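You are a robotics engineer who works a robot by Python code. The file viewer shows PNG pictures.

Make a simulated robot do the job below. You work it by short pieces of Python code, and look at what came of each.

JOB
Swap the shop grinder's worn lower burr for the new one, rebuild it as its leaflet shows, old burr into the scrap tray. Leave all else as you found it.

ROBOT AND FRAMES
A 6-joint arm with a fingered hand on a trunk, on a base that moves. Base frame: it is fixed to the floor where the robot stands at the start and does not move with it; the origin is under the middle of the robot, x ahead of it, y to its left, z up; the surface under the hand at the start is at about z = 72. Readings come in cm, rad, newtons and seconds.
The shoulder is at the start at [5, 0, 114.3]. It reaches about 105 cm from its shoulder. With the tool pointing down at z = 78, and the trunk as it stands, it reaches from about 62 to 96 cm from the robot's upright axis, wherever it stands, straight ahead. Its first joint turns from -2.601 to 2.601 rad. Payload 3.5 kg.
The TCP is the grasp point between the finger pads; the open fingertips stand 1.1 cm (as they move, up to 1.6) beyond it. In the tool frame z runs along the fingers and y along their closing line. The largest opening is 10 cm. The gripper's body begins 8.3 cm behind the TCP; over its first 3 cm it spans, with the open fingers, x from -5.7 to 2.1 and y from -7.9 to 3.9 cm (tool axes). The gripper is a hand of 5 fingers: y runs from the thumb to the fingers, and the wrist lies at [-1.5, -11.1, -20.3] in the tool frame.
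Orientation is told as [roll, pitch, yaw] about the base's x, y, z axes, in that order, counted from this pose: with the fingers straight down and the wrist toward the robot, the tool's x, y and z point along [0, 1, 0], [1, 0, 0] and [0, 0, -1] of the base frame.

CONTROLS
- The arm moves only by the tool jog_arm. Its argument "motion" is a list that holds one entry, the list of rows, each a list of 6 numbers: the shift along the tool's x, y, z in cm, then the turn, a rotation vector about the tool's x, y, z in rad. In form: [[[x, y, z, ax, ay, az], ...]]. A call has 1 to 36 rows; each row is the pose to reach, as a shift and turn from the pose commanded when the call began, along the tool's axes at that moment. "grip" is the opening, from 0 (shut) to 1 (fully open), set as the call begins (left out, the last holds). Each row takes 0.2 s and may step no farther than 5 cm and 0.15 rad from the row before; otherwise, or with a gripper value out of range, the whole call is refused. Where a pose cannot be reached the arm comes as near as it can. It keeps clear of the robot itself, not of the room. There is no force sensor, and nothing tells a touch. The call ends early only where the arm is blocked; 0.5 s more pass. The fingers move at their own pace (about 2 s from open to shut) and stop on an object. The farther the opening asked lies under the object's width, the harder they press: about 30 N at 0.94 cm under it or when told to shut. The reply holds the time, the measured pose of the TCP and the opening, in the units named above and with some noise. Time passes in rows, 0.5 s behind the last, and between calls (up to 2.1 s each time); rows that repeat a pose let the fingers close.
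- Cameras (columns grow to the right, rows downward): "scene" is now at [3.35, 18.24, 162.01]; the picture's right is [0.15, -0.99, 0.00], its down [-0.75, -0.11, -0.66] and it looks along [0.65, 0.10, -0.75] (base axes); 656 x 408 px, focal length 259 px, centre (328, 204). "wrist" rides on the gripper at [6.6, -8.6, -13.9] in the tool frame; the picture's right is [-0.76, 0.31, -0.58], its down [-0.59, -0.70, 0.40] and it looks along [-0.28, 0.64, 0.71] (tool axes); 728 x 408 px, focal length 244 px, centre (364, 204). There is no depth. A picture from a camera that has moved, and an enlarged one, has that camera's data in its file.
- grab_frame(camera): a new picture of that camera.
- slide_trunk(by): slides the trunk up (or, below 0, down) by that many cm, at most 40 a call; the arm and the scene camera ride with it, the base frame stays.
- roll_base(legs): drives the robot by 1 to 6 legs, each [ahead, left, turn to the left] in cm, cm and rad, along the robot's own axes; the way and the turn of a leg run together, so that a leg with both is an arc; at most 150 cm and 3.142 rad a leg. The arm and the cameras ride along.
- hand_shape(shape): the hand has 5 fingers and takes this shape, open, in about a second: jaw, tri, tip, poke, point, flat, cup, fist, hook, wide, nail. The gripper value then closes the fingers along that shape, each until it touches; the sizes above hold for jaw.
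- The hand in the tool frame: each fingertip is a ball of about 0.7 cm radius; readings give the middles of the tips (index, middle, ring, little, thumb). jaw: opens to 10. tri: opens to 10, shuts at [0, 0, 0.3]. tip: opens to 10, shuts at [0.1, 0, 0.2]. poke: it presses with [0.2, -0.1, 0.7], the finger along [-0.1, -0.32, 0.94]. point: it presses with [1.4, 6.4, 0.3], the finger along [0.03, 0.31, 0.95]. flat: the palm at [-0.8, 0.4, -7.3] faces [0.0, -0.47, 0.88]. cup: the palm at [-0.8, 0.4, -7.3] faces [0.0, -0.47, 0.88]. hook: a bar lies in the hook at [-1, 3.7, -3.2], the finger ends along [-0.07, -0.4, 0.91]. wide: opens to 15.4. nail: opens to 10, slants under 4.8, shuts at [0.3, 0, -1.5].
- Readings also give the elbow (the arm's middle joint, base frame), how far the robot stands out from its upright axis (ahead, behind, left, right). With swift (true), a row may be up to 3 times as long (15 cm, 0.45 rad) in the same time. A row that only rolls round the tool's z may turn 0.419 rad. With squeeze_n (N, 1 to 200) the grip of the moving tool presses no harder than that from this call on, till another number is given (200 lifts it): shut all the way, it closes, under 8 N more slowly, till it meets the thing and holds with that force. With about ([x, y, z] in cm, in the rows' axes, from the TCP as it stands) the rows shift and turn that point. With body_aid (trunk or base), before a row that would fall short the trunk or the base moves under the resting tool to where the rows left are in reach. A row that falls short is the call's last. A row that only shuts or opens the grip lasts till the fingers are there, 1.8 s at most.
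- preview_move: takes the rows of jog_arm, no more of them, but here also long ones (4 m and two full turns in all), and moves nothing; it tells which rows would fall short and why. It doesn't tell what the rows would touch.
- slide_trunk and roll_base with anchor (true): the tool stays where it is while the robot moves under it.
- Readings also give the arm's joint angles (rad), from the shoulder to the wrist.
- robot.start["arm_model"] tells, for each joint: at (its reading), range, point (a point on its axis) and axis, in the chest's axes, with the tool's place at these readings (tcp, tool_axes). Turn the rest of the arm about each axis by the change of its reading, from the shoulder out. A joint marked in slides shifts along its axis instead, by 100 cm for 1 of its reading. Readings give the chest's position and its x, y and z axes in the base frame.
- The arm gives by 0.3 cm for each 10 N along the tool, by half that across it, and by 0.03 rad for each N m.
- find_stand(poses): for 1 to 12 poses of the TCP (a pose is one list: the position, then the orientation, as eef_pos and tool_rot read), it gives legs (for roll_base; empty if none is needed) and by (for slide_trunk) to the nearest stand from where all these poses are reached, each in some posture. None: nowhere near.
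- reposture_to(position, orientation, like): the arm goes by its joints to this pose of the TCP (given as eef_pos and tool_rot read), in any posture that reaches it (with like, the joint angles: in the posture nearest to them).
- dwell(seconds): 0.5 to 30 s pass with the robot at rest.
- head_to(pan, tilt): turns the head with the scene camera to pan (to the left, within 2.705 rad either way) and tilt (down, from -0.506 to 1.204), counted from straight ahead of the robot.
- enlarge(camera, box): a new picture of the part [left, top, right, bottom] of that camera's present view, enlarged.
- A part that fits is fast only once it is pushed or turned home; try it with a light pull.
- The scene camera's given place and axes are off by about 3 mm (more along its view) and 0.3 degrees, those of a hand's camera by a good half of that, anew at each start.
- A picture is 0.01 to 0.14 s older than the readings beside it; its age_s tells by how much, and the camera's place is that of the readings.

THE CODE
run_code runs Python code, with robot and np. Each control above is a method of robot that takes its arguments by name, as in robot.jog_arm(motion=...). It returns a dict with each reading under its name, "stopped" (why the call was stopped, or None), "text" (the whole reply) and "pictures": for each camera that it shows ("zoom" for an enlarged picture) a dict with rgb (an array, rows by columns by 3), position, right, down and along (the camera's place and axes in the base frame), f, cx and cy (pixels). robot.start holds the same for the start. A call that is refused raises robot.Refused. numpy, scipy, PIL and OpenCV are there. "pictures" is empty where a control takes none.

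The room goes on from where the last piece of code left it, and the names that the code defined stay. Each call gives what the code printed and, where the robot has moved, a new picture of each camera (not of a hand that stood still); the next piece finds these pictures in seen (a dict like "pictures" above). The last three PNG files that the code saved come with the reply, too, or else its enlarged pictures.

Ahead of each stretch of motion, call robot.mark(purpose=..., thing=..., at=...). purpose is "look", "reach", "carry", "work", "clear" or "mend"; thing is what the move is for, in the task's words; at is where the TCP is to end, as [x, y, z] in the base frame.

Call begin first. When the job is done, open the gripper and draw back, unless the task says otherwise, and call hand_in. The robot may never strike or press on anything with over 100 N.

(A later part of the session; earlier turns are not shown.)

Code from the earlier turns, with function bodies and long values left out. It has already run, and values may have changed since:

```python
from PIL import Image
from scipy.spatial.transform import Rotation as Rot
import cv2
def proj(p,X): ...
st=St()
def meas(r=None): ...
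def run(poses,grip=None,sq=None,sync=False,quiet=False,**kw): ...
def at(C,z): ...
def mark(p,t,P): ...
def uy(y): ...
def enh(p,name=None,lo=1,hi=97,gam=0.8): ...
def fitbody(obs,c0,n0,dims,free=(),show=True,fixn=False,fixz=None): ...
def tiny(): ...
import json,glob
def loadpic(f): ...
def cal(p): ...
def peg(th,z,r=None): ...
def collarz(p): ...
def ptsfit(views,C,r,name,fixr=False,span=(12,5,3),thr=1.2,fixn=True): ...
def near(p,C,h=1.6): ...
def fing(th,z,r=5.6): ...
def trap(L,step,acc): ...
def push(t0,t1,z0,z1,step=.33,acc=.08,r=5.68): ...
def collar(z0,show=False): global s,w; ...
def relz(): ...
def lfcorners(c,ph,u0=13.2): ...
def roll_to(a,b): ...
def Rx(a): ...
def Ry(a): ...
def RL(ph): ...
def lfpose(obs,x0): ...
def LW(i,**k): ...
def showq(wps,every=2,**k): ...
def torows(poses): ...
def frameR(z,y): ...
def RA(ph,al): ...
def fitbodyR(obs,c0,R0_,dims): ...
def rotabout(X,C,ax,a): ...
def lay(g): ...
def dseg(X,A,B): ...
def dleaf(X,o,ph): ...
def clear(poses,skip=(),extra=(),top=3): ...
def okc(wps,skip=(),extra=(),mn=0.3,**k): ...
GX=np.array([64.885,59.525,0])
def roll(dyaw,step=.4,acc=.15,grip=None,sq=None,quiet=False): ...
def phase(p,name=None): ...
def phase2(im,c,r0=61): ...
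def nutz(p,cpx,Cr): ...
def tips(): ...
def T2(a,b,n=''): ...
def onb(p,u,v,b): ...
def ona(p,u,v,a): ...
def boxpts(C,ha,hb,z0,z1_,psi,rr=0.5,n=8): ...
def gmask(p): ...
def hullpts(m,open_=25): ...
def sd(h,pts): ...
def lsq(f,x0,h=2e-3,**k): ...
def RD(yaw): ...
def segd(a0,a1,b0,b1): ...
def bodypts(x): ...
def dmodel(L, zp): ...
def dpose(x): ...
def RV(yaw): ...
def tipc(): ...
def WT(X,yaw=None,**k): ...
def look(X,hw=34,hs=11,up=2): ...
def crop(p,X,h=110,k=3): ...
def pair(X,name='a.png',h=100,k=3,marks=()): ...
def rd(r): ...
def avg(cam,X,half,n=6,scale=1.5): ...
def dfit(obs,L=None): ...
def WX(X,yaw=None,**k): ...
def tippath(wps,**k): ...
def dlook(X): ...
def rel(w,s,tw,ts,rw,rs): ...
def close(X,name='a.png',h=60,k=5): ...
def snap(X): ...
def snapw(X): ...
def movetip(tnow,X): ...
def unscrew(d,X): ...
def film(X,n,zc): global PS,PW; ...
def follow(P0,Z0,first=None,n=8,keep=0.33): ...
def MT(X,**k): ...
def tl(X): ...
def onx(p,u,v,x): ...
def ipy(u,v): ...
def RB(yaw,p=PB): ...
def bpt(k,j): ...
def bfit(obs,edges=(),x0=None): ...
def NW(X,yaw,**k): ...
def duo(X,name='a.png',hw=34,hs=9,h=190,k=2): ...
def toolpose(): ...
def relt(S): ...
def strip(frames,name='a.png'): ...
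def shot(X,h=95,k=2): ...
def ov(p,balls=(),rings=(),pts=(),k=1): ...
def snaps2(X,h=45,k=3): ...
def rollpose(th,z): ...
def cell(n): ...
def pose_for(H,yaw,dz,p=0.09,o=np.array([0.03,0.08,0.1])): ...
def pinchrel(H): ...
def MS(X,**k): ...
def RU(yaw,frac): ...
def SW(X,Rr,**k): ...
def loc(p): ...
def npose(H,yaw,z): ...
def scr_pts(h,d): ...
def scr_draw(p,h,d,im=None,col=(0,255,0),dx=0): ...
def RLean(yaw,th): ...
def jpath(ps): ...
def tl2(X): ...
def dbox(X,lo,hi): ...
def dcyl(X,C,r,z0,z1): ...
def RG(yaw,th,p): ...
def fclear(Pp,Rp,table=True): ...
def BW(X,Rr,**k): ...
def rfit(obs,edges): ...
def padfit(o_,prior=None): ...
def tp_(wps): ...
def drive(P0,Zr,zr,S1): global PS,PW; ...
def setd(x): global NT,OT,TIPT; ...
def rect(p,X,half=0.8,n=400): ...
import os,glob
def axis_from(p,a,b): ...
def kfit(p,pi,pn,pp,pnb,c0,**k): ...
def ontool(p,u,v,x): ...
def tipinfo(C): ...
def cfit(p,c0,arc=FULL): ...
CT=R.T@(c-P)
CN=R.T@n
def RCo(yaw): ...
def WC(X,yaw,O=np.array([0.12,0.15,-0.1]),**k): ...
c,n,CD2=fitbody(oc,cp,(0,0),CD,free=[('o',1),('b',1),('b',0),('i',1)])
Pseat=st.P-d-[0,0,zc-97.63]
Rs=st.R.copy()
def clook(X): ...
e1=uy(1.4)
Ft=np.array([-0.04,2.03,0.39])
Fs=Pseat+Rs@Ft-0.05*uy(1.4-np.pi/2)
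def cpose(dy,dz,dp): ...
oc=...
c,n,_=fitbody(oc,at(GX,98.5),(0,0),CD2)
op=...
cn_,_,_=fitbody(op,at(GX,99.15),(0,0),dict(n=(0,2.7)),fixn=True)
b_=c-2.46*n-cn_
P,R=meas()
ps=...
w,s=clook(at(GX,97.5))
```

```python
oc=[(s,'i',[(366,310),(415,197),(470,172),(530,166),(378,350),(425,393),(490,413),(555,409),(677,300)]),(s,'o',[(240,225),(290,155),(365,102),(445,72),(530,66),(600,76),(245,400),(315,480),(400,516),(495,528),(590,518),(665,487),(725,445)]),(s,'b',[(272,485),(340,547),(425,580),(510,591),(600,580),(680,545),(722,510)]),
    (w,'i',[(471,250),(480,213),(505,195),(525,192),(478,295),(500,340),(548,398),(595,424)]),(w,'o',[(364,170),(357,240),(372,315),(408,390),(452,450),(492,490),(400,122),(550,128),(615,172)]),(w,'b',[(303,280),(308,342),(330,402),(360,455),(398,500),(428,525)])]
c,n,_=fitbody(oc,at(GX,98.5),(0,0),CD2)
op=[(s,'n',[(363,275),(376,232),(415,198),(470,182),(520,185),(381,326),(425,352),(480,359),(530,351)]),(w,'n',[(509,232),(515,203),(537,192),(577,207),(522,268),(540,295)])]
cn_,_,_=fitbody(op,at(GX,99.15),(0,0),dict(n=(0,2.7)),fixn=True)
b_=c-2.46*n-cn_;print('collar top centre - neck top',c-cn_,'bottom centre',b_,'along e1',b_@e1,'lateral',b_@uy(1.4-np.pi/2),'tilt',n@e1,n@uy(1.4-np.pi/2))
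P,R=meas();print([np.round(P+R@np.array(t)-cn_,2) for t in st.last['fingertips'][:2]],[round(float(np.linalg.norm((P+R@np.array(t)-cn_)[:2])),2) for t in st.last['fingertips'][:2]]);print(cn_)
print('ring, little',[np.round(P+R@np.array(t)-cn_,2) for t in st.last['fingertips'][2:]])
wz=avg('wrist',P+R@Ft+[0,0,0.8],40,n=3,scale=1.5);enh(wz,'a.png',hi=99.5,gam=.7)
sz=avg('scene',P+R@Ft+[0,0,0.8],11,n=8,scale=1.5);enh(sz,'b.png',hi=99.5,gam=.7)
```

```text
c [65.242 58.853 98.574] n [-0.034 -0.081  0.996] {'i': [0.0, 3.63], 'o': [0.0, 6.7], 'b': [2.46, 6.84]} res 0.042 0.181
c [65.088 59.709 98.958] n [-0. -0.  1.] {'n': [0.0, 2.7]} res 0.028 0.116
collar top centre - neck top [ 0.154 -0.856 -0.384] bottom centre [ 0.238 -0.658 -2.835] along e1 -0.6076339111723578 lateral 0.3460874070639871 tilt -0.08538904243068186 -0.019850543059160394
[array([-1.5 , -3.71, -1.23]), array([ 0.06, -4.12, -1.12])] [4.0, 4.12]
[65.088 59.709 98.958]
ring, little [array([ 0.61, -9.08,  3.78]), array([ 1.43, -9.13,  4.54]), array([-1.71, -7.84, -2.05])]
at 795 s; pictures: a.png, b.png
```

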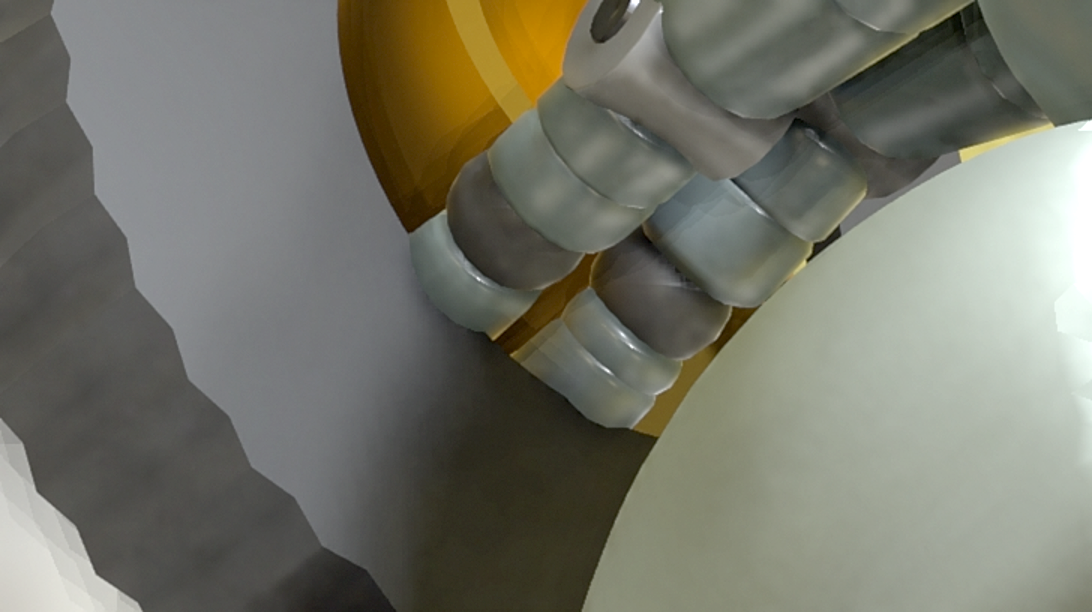

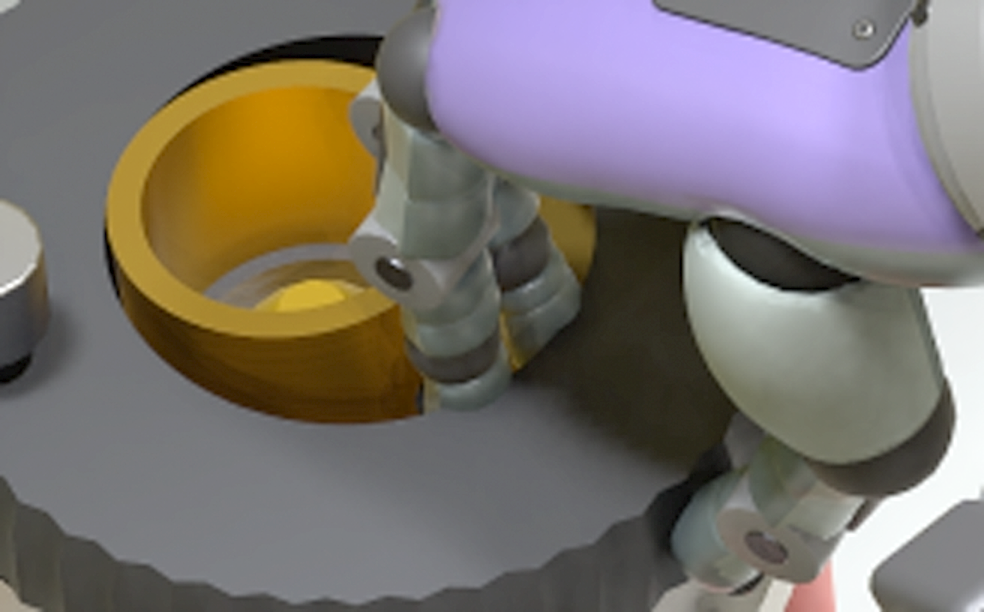

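```python
fs=sorted(glob.glob('pics/*_zoom.json'),key=lambda f:int(os.path.basename(f).split('_')[0]))
cands=[]
for f in fs[:420]:
    d_=json.load(open(f));pos=np.array(d_['position'])
    if pos[2]>150:
        p=dict((k,(np.array(v) if isinstance(v,list) else v)) for k,v in d_.items())
        u_,v_=proj(p,at(GX,97))
        if 200<u_<450 and 120<v_<290 and p['f']>1800: cands.append((f,round(p['f']),d_.get('t')))
print(cands)
sz=avg('scene',at(GX,96.5),17,n=10,scale=1.8);q=enh(sz,'a.png',hi=99.5,gam=.6)
```

```text
[('pics/132_zoom.json', 2029, None), ('pics/147_zoom.json', 2398, None), ('pics/165_zoom.json', 2029, None), ('pics/182_zoom.json', 2029, None), ('pics/202_zoom.json', 1883, None), ('pics/235_zoom.json', 2634, None), ('pics/243_zoom.json', 2197, None), ('pics/248_zoom.json', 2637, None), ('pics/250_zoom.json', 2637, None), ('pics/253_zoom.json', 2637, None), ('pics/256_zoom.json', 2637, None), ('pics/275_zoom.json', 2029, None), ('pics/291_zoom.json', 2634, None), ('pics/295_zoom.json', 2634, None), ('pics/303_zoom.json', 2029, None), ('pics/316_zoom.json', 2637, None), ('pics/442_zoom.json', 2637, None), ('pics/457_zoom.json', 2637, None), ('pics/463_zoom.json', 2637, None), ('pics/481_zoom.json', 2637, None), ('pics/496_zoom.json', 2637, None), ('pics/514_zoom.json', 3768, None), ('pics/547_zoom.json', 4137, None), ('pics/599_zoom.json', 2029, None), ('pics/622_zoom.json', 1884, None), ('pics/653_zoom.json', 4137, None), ('pics/683_zoom.json', 4137, None), ('pics/689_zoom.json', 4137, None), ('pics/700_zoom.json', 4137, None), ('pics/753_zoom.json', 4137, None), ('pics/760_zoom.json', 3101, None), ('pics/765_zoom.json', 4137, None), ('pics/766_zoom.json', 4137, None), ('pics/767_zoom.json', 4137, None), ('pics/774_zoom.json', 4058, None), ('pics/780_zoom.json',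 4058, None), ('pics/787_zoom.json', 4058, None), ('pics/792_zoom.json', 4058, None), ('pics/797_zoom.json', 4137, None), ('pics/798_zoom.json', 4137, None), ('pics/799_zoom.json', 4137, None), ('pics/810_zoom.json', 4137, None), ('pics/811_zoom.json', 4137, None), ('pics/812_zoom.json', 4137, None), ('pics/843_zoom.json', 4137, None), ('pics/844_zoom.json', 4137, None), ('pics/852_zoom.json', 4058, None), ('pics/853_zoom.json', 4058, None), ('pics/863_zoom.json', 4137, None), ('pics/864_zoom.json', 4137, None), ('pics/865_zoom.json', 4137, None), ('pics/866_zoom.json', 4137, None), ('pics/872_zoom.json', 4137, None), ('pics/873_zoom.json', 4137, None), ('pics/874_zoom.json', 4137, None), ('pics/882_zoom.json', 4137, None), ('pics/883_zoom.json', 4137, None), ('pics/884_zoom.json', 4137, None), ('pics/891_zoom.json', 4137, None), ('pics/892_zoom.json', 4137, None), ('pics/893_zoom.json', 4137, None), ('pics/899_zoom.json', 4137, None), ('pics/900_zoom.json', 4137, None), ('pics/901_zoom.json', 4137, None), ('pics/902_zoom.json', 4137, None), ('pics/904_zoom.json', 4137, None), ('pics/905_zoom.json', 4137, None), ('pics/906_zoom.json', 4137, None), ('pics/907_zoom.json', 4137, None), ('pics/908_zoom.json', 4137, None), ('pics/909_zoom.json', 4137, None), ('pics/910_zoom.json', 4137, None), ('pics/911_zoom.json', 4137, None), ('pics/917_zoom.json', 4137, None), ('pics/918_zoom.json', 4137, None), ('pics/919_zoom.json', 4137, None), ('pics/926_zoom.json', 4137, None), ('pics/927_zoom.json', 4137, None), ('pics/928_zoom.json', 4137, None), ('pics/934_zoom.json', 4137, None), ('pics/935_zoom.json', 4137, None), ('pics/936_zoom.json', 4137, None)]
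at 795 s; pictures: a.png
```

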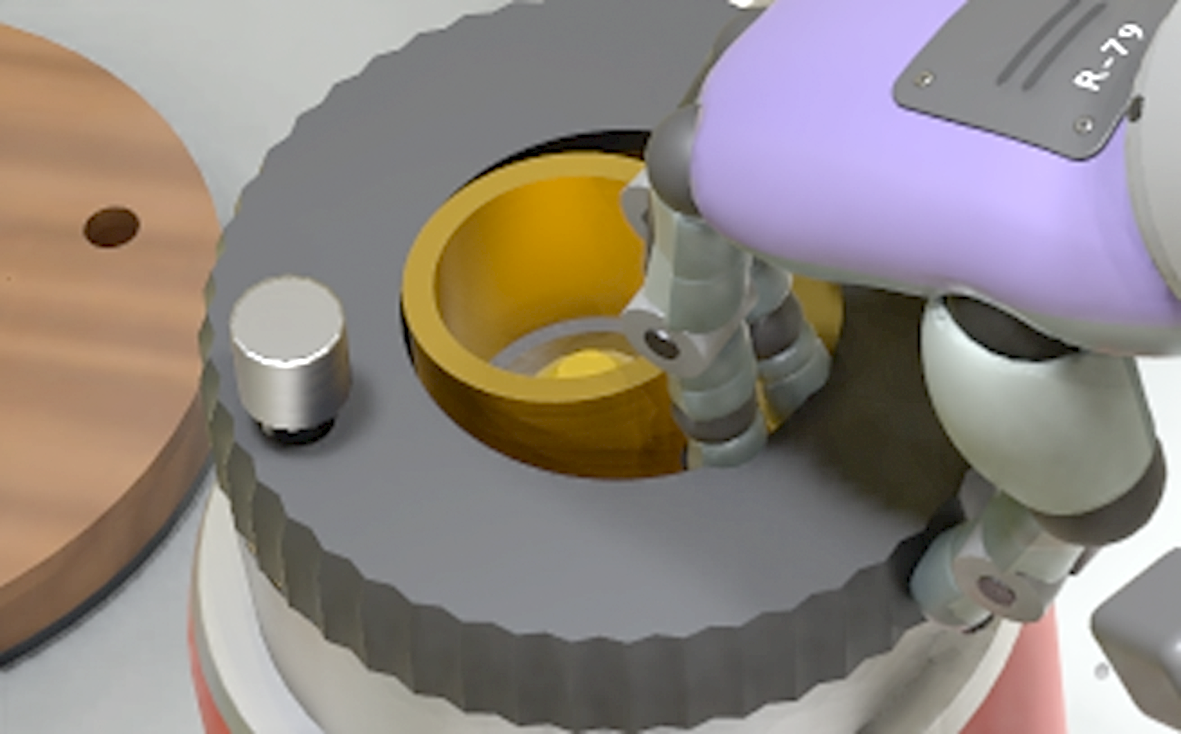

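```python
ims=[]
for k in (182,256,275,295,303):
    p=cal(loadpic('pics/%d_zoom.json'%k));ims.append(cv2.resize(enh(p,hi=99,gam=.6)['rgb'],(656,408)))
ims.append(np.zeros_like(ims[0]))
Image.fromarray(np.vstack([np.hstack(ims[:2]),np.hstack(ims[2:4]),np.hstack(ims[4:])])).save('a.png')
ims=[]
for k in (274,294,302,290):
    try: p=loadpic('pics/%d_zoom.json'%k);ims.append(cv2.resize(enh(p,hi=99,gam=.6)['rgb'],(728,408)))
    except Exception as e: print(k,e);ims.append(np.zeros((408,728,3),np.uint8))
Image.fromarray(np.vstack([np.hstack(ims[:2]),np.hstack(ims[2:4])])).save('b.png')
```

```text
274 [Errno 2] No such file or directory: 'pics/274_zoom.json'
294 [Errno 2] No such file or directory: 'pics/294_zoom.json'
302 [Errno 2] No such file or directory: 'pics/302_zoom.json'
290 [Errno 2] No such file or directory: 'pics/290_zoom.json'
at 795 s; pictures: a.png, b.png
```

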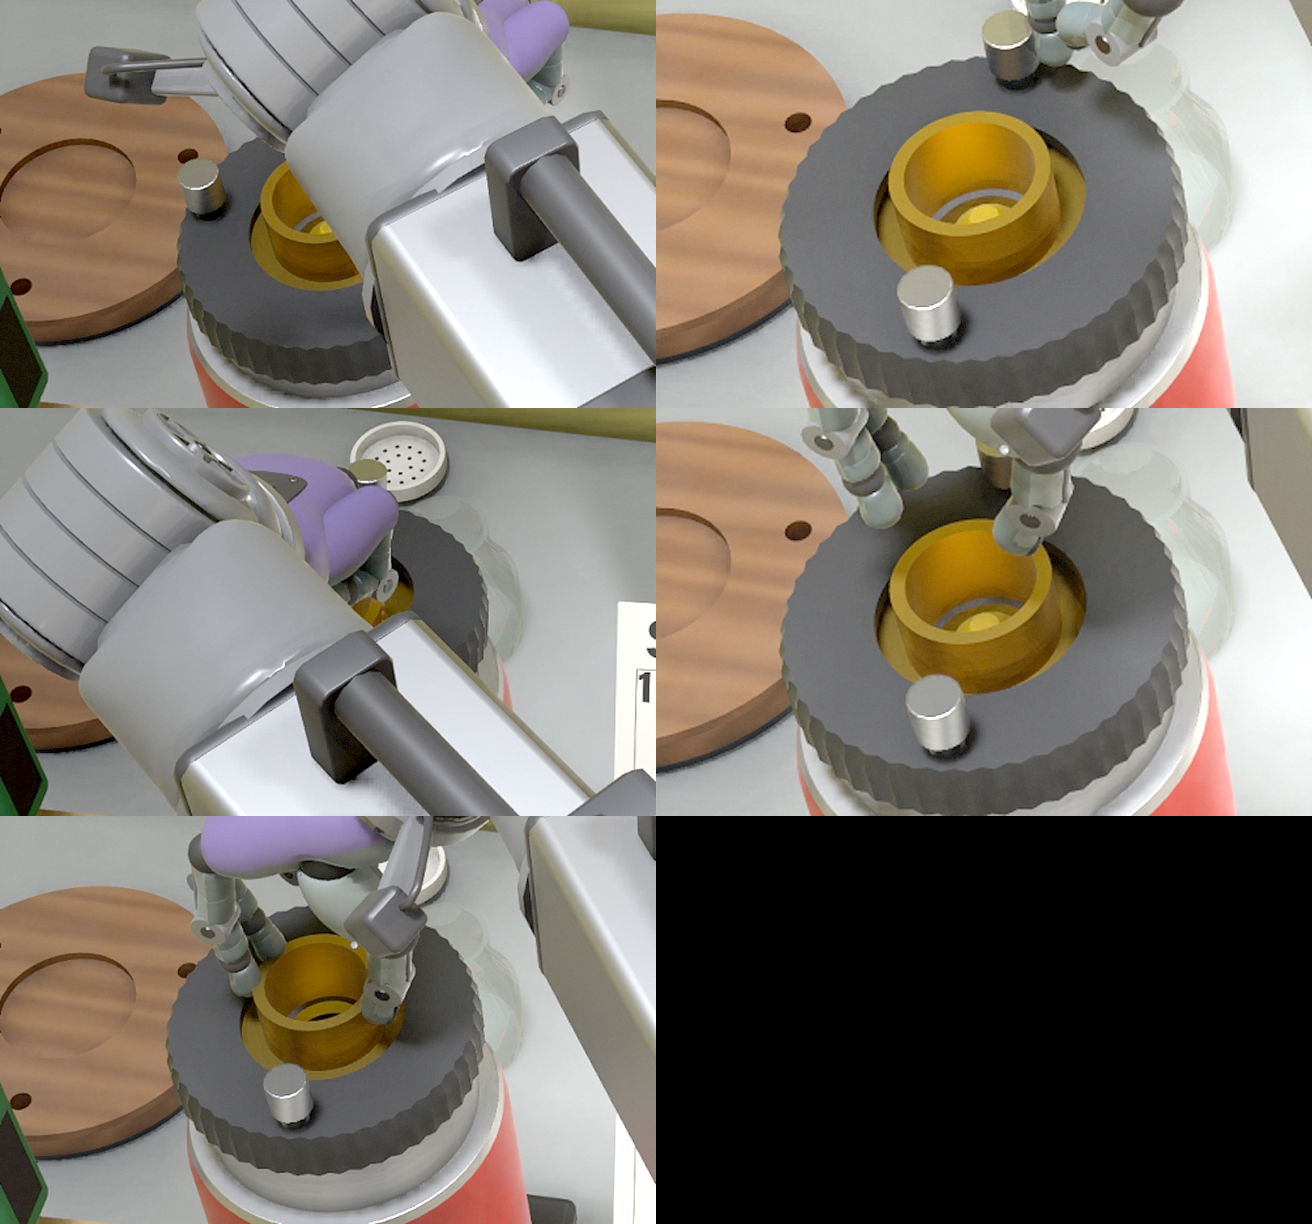

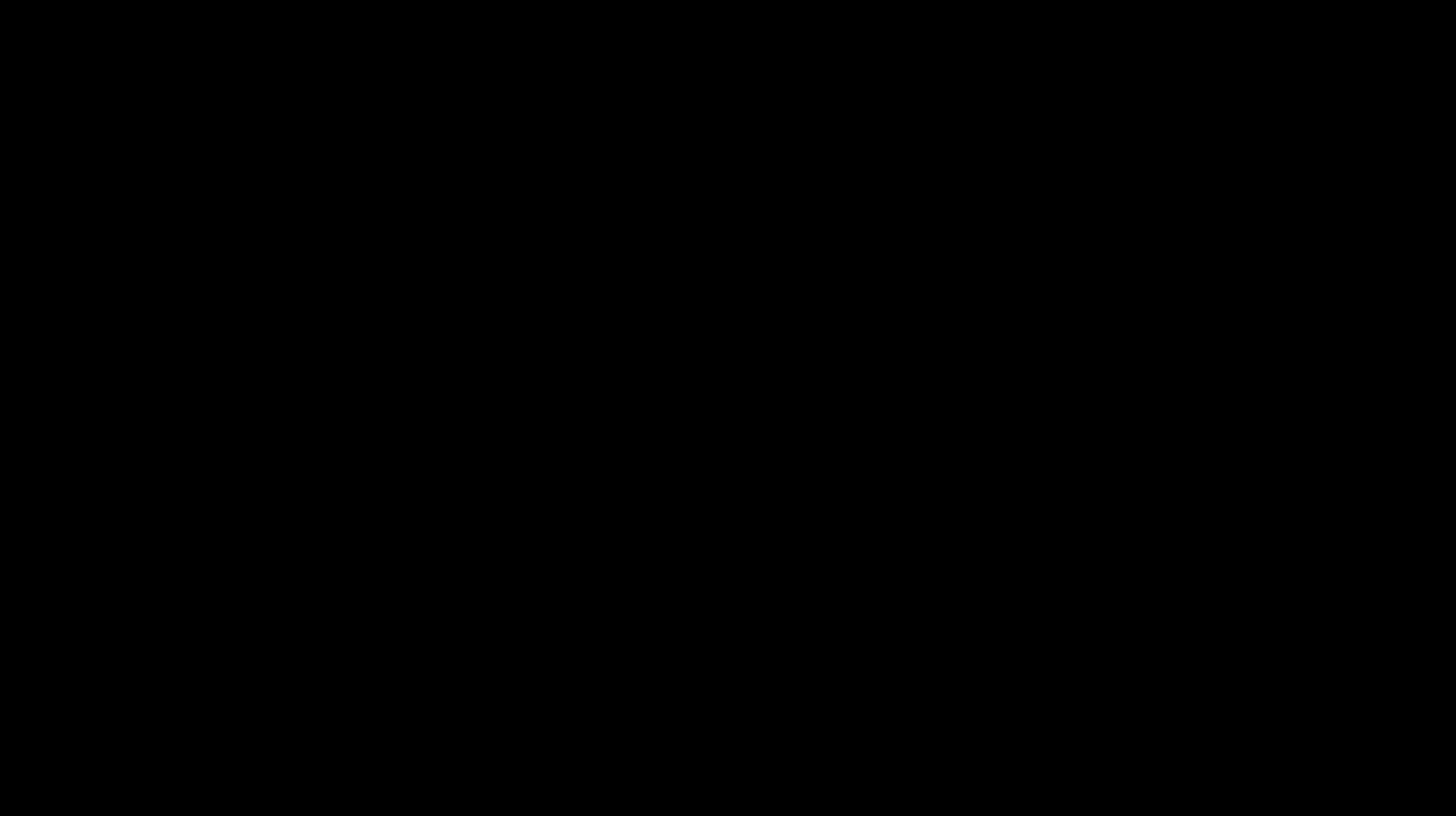

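```python
mark('mend','collar',cpose(-0.1,0.8,-0.04)[0])
for dz in (0.45,0.85):
    r=run([cpose(-0.08,dz,-0.035)]);tips()
    if (meas()[0]-st.P)[1]>-0.1: break
w,s=clook(at(GX,97.5))
```

```text
t 795.1 n 1 stop None pos [63.94 54.08 97.81] rpy [-0.012, -0.208, 1.399] gap 2.46 err [ 0.207 -0.242  0.014] [ 0.008 -0.002 -0.004]
   tips [0.76, 1.8, 0.35] [-0.96, 1.67, 0.31] [0.18, -2.47, 0.36] gap 2.46
t 795.6 n 1 stop None pos [63.96 54.33 98.17] rpy [-0.011, -0.201, 1.401] gap 2.46 err [ 0.227  0.008 -0.026] [ 0.002 -0.    -0.001]
   tips [0.76, 1.8, 0.35] [-0.96, 1.67, 0.31] [0.18, -2.47, 0.36] gap 2.46
at 796 s; pictures: scene, wrist, a.png, b.png
```

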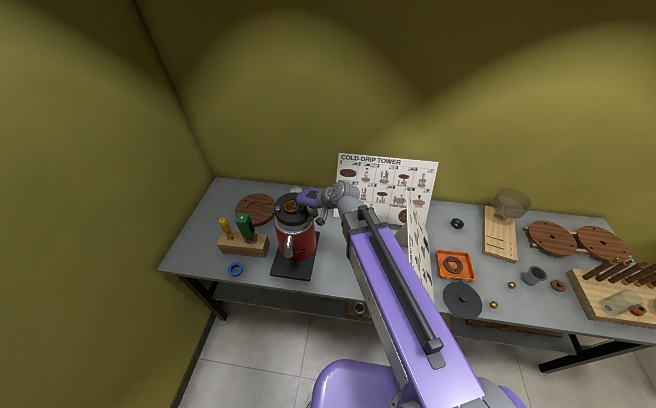

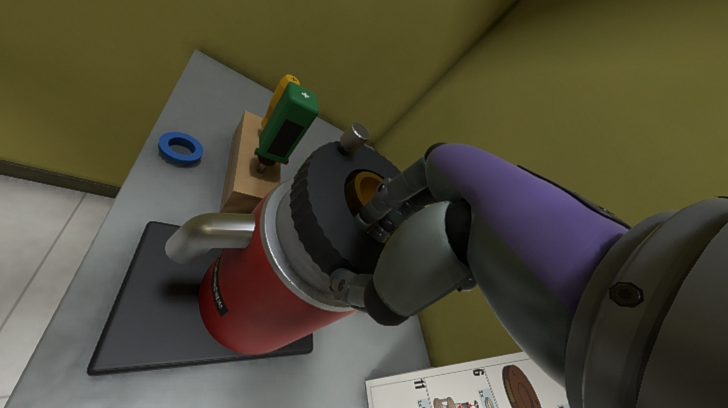

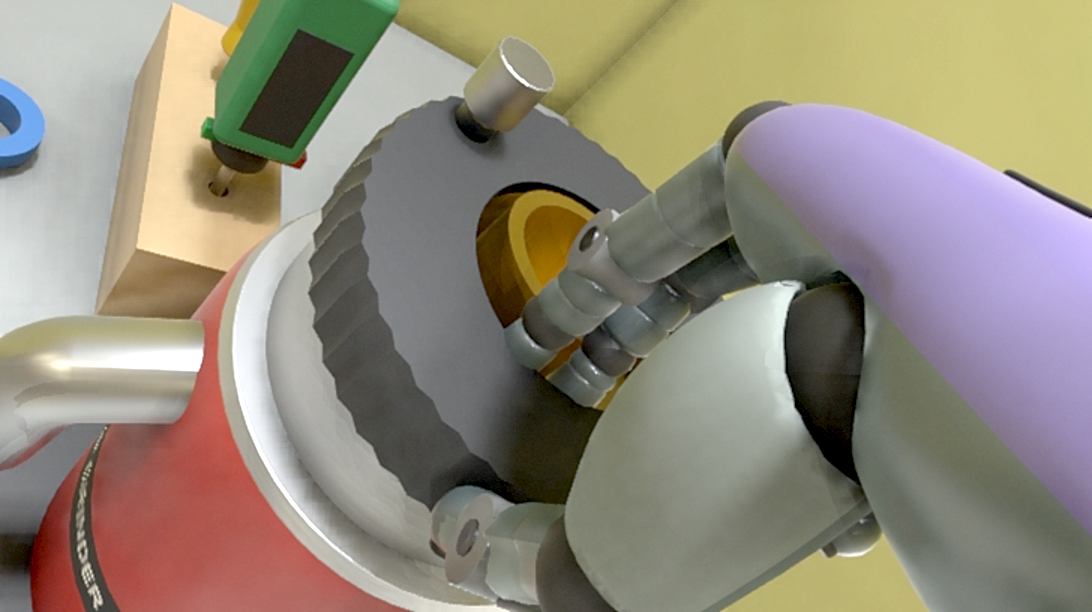

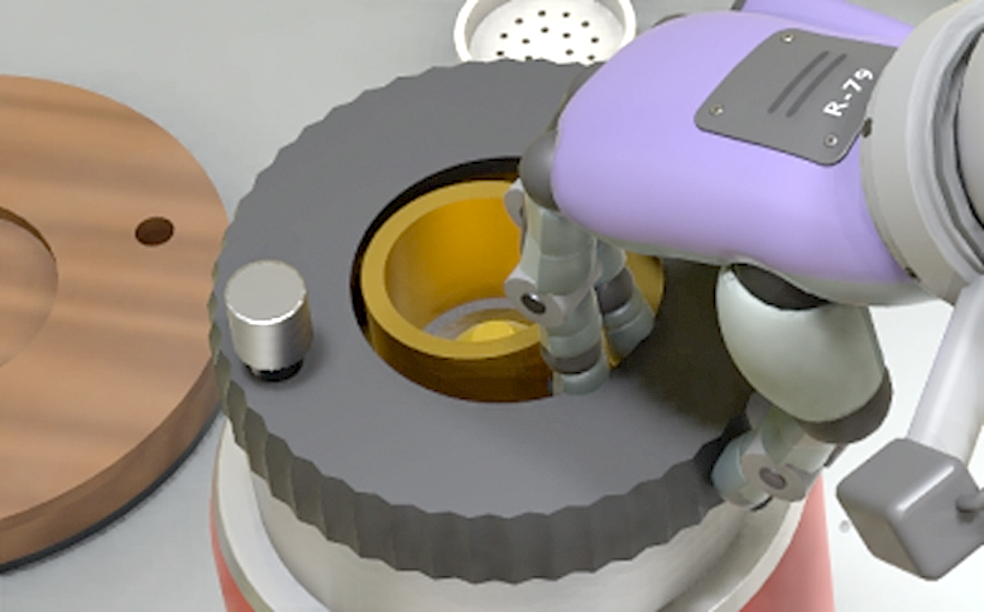

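```python
oc=[(s,'i',[(350,283),(362,238),(405,191),(460,164),(518,156),(364,338),(412,381),(482,403),(550,397),(664,290)]),(s,'o',[(228,215),(278,147),(352,93),(432,65),(520,59),(585,67),(232,390),(305,470),(388,505),(483,517),(578,508),(652,478),(715,435)]),(s,'b',[(262,476),(328,536),(412,570),(500,582),(590,571),(670,537),(715,500)]),
    (w,'i',[(475,238),(484,202),(510,184),(545,183),(590,203),(483,283),(505,328),(552,385),(600,410)]),(w,'o',[(370,160),(363,228),(378,303),(413,376),(458,435),(500,475),(405,115),(552,118),(615,160)]),(w,'b',[(309,268),(314,330),(336,390),(366,442),(404,486),(432,510)])]
c,n,_=fitbody(oc,at(GX,98.5),(0,0),CD2)
op=[(s,'n',[(361,273),(374,230),(413,196),(468,180),(510,181),(379,325),(423,351),(478,358),(528,350)]),(w,'n',[(508,230),(514,201),(536,190),(576,205),(521,266),(539,290)])]
cn_,_,_=fitbody(op,at(GX,99.15),(0,0),dict(n=(0,2.7)),fixn=True,fixz=99.1)
lat=uy(1.4-np.pi/2)
b_=c-2.3*n-cn_;print('collar top centre - neck top',c-cn_,(c-cn_)@e1,(c-cn_)@lat,'bottom centre',b_,'along e1',b_@e1,'lateral',b_@lat,'tilt',n@e1,n@lat)
P,R=meas();print([np.round(P+R@np.array(t)-cn_,2) for t in st.last['fingertips'][:2]],[round(float(np.linalg.norm((P+R@np.array(t)-cn_)[:2])),2) for t in st.last['fingertips'][:2]]);print(cn_)
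print('in tool',R.T@(c-P),R.T@n,'at first',CT,CN);tiny()
```

```text
c [65.115 59.019 98.924] n [-0.029 -0.063  0.998] {'i': [0.0, 3.63], 'o': [0.0, 6.7], 'b': [2.46, 6.84]} res 0.043 0.162
c [64.984 59.677 99.1  ] n [-0.  0.  1.] {'n': [0.0, 2.7]} res 0.038 0.117
collar top centre - neck top [ 0.131 -0.658 -0.176] -0.6260726434251005 0.24066985065992838 bottom centre [ 0.197 -0.513 -2.471] along e1 -0.4719217643827801 lateral 0.28153245486766204 tilt -0.06702212132274847 -0.01776634965553336
[array([-1.46, -3.41, -0.92]), array([ 0.21, -3.84, -0.89])] [3.71, 3.84]
[64.984 59.677 99.1  ]
in tool [-0.343  4.87   0.227] [ 0.007  0.134 -0.991] at first [-0.005  5.201  0.742] [-0.011  0.163 -0.986]
at 796 s; pictures: t.png
```

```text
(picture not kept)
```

```python
import inspect
import os,glob
import linecache
n=392
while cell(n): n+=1
print('last',n-1)
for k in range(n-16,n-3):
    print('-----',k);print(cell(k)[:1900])
```

```text
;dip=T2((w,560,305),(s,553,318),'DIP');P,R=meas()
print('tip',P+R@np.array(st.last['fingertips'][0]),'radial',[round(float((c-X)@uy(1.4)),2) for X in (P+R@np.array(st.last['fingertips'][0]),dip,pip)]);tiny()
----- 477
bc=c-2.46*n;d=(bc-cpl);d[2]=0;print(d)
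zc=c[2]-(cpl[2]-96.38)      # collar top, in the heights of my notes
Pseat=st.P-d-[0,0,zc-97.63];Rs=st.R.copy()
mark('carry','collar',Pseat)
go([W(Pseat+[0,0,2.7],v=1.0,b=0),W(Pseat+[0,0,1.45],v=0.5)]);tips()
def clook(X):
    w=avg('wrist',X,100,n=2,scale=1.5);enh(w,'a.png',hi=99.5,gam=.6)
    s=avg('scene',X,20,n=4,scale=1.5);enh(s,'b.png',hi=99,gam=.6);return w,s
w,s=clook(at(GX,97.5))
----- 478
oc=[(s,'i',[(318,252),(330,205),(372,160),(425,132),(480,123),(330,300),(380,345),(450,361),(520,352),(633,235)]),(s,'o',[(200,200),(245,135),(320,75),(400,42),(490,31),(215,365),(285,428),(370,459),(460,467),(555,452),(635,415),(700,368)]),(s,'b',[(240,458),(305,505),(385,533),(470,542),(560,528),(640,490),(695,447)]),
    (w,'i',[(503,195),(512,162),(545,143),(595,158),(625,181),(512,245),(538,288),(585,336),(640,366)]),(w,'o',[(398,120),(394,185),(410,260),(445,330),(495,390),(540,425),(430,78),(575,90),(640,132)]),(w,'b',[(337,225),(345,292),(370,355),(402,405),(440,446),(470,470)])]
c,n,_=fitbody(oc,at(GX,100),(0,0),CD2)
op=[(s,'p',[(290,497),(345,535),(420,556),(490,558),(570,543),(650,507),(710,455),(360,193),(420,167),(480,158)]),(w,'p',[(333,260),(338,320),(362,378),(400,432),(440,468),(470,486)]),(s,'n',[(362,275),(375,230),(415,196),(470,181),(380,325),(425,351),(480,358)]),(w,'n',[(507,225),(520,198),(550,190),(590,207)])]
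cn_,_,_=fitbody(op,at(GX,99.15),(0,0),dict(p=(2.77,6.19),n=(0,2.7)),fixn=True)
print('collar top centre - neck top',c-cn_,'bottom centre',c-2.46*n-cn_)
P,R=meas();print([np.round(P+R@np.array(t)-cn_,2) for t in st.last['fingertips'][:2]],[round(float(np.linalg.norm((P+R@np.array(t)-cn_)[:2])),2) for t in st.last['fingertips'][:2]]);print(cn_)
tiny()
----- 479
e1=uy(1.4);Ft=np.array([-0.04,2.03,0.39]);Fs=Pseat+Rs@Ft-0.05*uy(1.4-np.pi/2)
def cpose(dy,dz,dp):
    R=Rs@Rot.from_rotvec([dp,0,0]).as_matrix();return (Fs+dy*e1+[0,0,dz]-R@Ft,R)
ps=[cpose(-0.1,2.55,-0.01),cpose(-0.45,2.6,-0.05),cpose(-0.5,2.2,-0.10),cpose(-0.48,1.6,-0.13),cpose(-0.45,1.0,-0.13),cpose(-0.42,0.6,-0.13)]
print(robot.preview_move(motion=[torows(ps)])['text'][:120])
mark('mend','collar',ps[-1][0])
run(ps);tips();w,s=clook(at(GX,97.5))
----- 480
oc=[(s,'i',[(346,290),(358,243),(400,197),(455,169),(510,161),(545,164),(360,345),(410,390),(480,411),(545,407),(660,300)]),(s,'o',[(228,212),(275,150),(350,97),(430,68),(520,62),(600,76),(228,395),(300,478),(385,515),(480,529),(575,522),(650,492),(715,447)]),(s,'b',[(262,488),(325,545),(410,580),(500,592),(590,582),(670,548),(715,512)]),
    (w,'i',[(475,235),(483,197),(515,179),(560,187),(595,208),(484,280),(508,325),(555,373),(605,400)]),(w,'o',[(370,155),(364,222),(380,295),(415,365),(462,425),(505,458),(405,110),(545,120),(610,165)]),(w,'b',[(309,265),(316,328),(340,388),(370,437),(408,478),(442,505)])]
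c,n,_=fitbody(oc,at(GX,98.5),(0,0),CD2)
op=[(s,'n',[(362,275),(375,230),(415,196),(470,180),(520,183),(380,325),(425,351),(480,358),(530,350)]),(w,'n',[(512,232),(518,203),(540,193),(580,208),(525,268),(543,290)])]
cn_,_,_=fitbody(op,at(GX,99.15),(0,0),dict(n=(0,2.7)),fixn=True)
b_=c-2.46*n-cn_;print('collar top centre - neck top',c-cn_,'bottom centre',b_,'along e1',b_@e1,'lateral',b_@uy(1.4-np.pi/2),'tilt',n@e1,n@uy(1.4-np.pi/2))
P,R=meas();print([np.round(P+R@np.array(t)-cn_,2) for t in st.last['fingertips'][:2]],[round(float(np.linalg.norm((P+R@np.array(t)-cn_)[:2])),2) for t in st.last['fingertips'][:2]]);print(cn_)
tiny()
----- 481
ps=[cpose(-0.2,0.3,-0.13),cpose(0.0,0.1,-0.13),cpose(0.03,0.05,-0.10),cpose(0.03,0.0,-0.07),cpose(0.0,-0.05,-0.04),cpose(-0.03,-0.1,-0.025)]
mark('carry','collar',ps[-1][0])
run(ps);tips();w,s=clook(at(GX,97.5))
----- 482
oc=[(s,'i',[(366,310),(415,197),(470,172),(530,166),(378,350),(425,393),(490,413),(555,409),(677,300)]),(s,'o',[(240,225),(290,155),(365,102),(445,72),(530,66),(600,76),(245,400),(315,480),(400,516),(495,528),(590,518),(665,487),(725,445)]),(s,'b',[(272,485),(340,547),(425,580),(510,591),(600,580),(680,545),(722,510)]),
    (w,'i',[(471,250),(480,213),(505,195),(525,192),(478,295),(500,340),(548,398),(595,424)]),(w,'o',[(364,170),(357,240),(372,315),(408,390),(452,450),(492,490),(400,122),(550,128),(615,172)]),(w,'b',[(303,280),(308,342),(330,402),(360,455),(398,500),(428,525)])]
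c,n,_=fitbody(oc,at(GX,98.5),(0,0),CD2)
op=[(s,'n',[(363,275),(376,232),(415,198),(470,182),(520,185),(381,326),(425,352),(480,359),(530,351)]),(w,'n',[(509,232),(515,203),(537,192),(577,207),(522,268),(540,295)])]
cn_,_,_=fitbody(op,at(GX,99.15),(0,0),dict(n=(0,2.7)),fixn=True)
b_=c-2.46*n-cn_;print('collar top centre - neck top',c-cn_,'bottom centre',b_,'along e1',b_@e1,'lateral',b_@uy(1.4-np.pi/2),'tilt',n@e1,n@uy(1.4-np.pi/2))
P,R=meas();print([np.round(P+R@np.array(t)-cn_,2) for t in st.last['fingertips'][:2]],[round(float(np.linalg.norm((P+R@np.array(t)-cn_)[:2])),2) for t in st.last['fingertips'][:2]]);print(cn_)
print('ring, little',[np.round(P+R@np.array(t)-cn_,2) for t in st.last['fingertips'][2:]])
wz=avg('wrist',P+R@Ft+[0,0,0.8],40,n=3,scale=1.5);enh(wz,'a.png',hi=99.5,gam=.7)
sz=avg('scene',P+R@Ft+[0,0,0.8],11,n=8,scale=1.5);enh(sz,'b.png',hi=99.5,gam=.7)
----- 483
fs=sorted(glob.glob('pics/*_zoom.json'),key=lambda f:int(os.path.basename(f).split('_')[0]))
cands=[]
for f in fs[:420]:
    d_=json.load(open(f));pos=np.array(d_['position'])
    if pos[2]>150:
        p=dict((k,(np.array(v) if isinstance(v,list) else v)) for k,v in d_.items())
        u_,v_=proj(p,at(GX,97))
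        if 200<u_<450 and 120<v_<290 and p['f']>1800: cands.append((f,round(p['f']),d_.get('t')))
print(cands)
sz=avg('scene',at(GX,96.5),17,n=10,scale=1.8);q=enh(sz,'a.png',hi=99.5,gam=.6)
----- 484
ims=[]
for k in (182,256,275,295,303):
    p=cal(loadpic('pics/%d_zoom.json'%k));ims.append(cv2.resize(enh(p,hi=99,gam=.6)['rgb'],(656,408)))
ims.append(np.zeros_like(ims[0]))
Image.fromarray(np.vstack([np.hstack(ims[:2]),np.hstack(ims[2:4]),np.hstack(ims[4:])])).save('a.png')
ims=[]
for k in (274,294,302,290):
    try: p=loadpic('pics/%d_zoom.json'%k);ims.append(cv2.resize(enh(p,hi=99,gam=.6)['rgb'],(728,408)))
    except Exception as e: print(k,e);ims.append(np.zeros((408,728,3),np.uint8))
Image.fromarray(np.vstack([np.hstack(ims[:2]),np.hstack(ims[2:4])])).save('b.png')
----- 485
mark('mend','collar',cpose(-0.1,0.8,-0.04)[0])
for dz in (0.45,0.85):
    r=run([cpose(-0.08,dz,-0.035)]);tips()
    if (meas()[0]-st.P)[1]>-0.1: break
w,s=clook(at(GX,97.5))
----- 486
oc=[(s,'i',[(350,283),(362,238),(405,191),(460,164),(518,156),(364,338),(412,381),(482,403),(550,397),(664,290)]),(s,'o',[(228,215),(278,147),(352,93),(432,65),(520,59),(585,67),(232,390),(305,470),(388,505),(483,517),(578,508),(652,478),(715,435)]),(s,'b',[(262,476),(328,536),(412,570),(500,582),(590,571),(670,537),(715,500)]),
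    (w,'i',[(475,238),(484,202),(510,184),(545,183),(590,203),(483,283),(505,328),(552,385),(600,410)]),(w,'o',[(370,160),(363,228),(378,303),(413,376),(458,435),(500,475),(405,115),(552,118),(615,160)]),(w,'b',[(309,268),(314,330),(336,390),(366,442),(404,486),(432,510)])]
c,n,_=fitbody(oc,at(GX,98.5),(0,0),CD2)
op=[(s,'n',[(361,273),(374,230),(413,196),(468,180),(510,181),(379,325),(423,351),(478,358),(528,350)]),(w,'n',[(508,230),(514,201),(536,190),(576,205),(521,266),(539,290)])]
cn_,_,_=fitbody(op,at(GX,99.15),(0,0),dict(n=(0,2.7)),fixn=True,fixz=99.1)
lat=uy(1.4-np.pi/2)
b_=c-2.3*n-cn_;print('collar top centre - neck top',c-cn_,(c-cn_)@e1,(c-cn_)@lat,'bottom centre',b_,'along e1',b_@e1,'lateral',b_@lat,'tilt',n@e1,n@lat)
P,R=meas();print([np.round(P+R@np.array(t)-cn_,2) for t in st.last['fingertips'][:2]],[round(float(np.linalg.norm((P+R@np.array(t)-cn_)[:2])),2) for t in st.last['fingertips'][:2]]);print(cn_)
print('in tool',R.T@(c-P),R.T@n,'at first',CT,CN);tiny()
at 796 s; pictures: none, as the robot has not moved
```

```python
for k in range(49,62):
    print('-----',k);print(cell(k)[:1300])
w,s=clook(at(GX,97.5))
```

```text
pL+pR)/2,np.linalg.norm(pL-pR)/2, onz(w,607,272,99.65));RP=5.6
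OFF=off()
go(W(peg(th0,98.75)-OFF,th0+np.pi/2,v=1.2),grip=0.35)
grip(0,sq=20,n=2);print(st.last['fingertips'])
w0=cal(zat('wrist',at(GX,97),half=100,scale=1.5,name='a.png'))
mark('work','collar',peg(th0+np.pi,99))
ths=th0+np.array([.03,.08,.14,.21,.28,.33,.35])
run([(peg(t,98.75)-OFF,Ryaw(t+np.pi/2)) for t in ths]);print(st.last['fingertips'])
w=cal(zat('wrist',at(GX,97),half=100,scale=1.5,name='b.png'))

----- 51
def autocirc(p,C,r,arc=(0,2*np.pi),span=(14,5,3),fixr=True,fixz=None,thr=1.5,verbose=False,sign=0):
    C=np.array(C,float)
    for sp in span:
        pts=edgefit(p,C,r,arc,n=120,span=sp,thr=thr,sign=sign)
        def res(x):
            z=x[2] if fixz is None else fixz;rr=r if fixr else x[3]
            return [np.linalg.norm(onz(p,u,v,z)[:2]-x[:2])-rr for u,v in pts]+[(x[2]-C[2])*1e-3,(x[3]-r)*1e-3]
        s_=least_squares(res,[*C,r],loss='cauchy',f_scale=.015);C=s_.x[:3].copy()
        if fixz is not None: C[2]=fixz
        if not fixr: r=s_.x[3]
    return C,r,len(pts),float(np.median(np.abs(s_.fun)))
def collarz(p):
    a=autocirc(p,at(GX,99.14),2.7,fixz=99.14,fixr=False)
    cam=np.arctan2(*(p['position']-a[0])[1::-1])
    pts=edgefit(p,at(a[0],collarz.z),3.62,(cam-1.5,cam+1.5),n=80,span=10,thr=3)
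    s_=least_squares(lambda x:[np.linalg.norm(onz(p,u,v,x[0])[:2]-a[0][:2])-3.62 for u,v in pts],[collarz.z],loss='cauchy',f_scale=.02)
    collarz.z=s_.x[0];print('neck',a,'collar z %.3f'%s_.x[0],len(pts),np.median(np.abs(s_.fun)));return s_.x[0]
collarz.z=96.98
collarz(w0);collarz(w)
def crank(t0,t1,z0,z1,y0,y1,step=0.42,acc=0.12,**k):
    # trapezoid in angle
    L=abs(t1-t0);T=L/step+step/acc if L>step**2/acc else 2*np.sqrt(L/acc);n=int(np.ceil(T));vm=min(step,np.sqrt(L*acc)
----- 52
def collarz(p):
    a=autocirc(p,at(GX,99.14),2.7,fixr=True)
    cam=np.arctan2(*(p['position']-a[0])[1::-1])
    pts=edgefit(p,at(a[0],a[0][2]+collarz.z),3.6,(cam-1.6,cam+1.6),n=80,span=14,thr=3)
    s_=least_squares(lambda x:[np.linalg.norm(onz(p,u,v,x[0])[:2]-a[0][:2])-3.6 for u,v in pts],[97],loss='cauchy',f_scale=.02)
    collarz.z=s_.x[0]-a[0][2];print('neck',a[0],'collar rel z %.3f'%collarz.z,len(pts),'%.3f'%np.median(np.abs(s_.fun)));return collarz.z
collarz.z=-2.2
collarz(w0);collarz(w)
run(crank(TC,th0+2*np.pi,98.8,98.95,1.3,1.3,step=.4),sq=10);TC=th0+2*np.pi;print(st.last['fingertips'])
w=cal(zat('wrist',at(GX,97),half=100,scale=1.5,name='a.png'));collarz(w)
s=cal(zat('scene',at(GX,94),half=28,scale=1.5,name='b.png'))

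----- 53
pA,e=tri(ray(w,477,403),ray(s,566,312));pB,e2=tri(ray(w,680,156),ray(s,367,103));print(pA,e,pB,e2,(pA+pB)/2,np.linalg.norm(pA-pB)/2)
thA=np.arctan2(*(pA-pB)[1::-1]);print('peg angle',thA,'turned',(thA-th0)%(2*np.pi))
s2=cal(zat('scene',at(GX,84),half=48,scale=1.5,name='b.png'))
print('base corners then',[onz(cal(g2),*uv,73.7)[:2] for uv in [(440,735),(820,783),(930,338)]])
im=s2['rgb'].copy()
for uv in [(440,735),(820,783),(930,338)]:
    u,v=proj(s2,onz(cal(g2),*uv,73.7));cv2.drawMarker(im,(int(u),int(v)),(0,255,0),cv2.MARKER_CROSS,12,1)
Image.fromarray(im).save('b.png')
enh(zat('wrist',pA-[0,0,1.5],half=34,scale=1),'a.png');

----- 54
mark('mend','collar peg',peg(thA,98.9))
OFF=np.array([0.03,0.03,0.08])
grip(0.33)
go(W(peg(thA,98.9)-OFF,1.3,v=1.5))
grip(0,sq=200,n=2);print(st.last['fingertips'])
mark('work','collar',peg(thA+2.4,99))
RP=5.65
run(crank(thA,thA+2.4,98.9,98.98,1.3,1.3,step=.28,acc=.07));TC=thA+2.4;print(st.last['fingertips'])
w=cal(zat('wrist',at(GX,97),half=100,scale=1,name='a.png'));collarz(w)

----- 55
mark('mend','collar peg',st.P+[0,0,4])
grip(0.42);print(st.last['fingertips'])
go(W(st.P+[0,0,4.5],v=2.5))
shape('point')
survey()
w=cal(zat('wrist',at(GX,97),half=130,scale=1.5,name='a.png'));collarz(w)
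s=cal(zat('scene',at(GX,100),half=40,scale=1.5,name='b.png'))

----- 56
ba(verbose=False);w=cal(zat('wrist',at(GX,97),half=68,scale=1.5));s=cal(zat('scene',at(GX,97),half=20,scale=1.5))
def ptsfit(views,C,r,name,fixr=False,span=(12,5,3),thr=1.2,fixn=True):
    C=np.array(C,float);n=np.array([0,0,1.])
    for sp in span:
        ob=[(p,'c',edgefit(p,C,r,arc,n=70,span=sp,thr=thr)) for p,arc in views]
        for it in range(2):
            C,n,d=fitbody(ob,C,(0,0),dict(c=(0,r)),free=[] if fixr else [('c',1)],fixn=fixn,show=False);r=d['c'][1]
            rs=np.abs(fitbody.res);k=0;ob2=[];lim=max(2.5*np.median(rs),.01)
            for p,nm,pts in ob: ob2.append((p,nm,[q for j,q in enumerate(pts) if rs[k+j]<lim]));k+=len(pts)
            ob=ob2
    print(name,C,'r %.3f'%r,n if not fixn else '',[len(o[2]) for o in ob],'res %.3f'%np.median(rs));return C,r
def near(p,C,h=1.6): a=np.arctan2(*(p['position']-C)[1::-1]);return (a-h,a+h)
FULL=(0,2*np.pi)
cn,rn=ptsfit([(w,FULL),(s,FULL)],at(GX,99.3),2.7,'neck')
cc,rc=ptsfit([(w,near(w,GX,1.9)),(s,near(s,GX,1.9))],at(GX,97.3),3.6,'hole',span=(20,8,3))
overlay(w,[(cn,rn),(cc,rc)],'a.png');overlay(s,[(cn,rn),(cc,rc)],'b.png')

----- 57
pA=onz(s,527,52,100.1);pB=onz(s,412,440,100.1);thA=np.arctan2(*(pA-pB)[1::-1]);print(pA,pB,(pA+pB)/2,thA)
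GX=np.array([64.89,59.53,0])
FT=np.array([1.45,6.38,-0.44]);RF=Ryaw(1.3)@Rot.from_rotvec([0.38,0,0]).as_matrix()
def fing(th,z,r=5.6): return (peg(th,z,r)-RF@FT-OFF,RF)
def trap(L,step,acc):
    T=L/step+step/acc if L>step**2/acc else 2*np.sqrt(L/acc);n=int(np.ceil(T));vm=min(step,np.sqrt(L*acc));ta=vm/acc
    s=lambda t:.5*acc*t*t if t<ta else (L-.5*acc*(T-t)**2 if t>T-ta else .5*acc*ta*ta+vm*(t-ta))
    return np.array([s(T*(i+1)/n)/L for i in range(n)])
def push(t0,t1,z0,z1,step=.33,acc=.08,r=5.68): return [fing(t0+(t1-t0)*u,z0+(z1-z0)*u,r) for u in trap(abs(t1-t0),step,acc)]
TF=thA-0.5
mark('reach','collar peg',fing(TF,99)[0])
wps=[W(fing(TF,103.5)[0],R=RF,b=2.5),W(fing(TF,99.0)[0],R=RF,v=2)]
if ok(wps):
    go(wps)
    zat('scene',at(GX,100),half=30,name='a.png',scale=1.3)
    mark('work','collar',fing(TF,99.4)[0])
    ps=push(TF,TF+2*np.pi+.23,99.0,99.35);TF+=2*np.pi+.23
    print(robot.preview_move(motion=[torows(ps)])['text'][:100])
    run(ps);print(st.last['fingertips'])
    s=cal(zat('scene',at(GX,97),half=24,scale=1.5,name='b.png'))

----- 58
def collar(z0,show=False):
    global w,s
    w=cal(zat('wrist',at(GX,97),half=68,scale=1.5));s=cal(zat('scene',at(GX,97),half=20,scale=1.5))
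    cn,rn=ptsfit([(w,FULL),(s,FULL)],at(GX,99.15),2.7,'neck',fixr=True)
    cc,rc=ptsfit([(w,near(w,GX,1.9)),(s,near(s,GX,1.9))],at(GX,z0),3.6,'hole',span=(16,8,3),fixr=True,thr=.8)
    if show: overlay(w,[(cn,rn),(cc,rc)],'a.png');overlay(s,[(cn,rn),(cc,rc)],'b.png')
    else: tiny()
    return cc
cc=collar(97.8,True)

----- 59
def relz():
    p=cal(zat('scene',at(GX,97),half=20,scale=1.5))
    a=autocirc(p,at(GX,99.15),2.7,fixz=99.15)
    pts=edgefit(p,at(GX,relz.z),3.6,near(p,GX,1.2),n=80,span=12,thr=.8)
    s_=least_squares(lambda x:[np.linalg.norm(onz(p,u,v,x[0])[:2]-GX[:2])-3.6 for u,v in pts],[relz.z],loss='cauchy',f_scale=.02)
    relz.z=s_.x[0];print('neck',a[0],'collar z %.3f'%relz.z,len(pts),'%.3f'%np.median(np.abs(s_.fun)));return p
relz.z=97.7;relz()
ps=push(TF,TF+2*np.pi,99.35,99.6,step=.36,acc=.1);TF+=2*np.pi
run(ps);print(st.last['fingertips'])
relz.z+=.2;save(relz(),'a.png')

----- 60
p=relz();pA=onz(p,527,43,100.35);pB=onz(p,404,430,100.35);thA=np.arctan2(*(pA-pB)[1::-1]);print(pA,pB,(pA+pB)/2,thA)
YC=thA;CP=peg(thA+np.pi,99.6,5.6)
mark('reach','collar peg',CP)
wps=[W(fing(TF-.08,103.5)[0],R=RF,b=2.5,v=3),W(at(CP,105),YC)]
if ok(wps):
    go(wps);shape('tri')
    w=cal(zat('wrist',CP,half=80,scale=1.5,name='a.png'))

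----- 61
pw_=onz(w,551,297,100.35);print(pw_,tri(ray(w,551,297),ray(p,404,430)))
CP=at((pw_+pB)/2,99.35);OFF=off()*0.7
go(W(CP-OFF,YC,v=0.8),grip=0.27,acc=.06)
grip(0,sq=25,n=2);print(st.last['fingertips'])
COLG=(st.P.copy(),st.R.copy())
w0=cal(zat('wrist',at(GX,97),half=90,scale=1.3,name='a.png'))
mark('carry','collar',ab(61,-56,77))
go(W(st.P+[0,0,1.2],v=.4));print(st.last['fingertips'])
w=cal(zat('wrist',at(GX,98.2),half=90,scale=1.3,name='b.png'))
at 796 s; pictures: a.png, b.png
```

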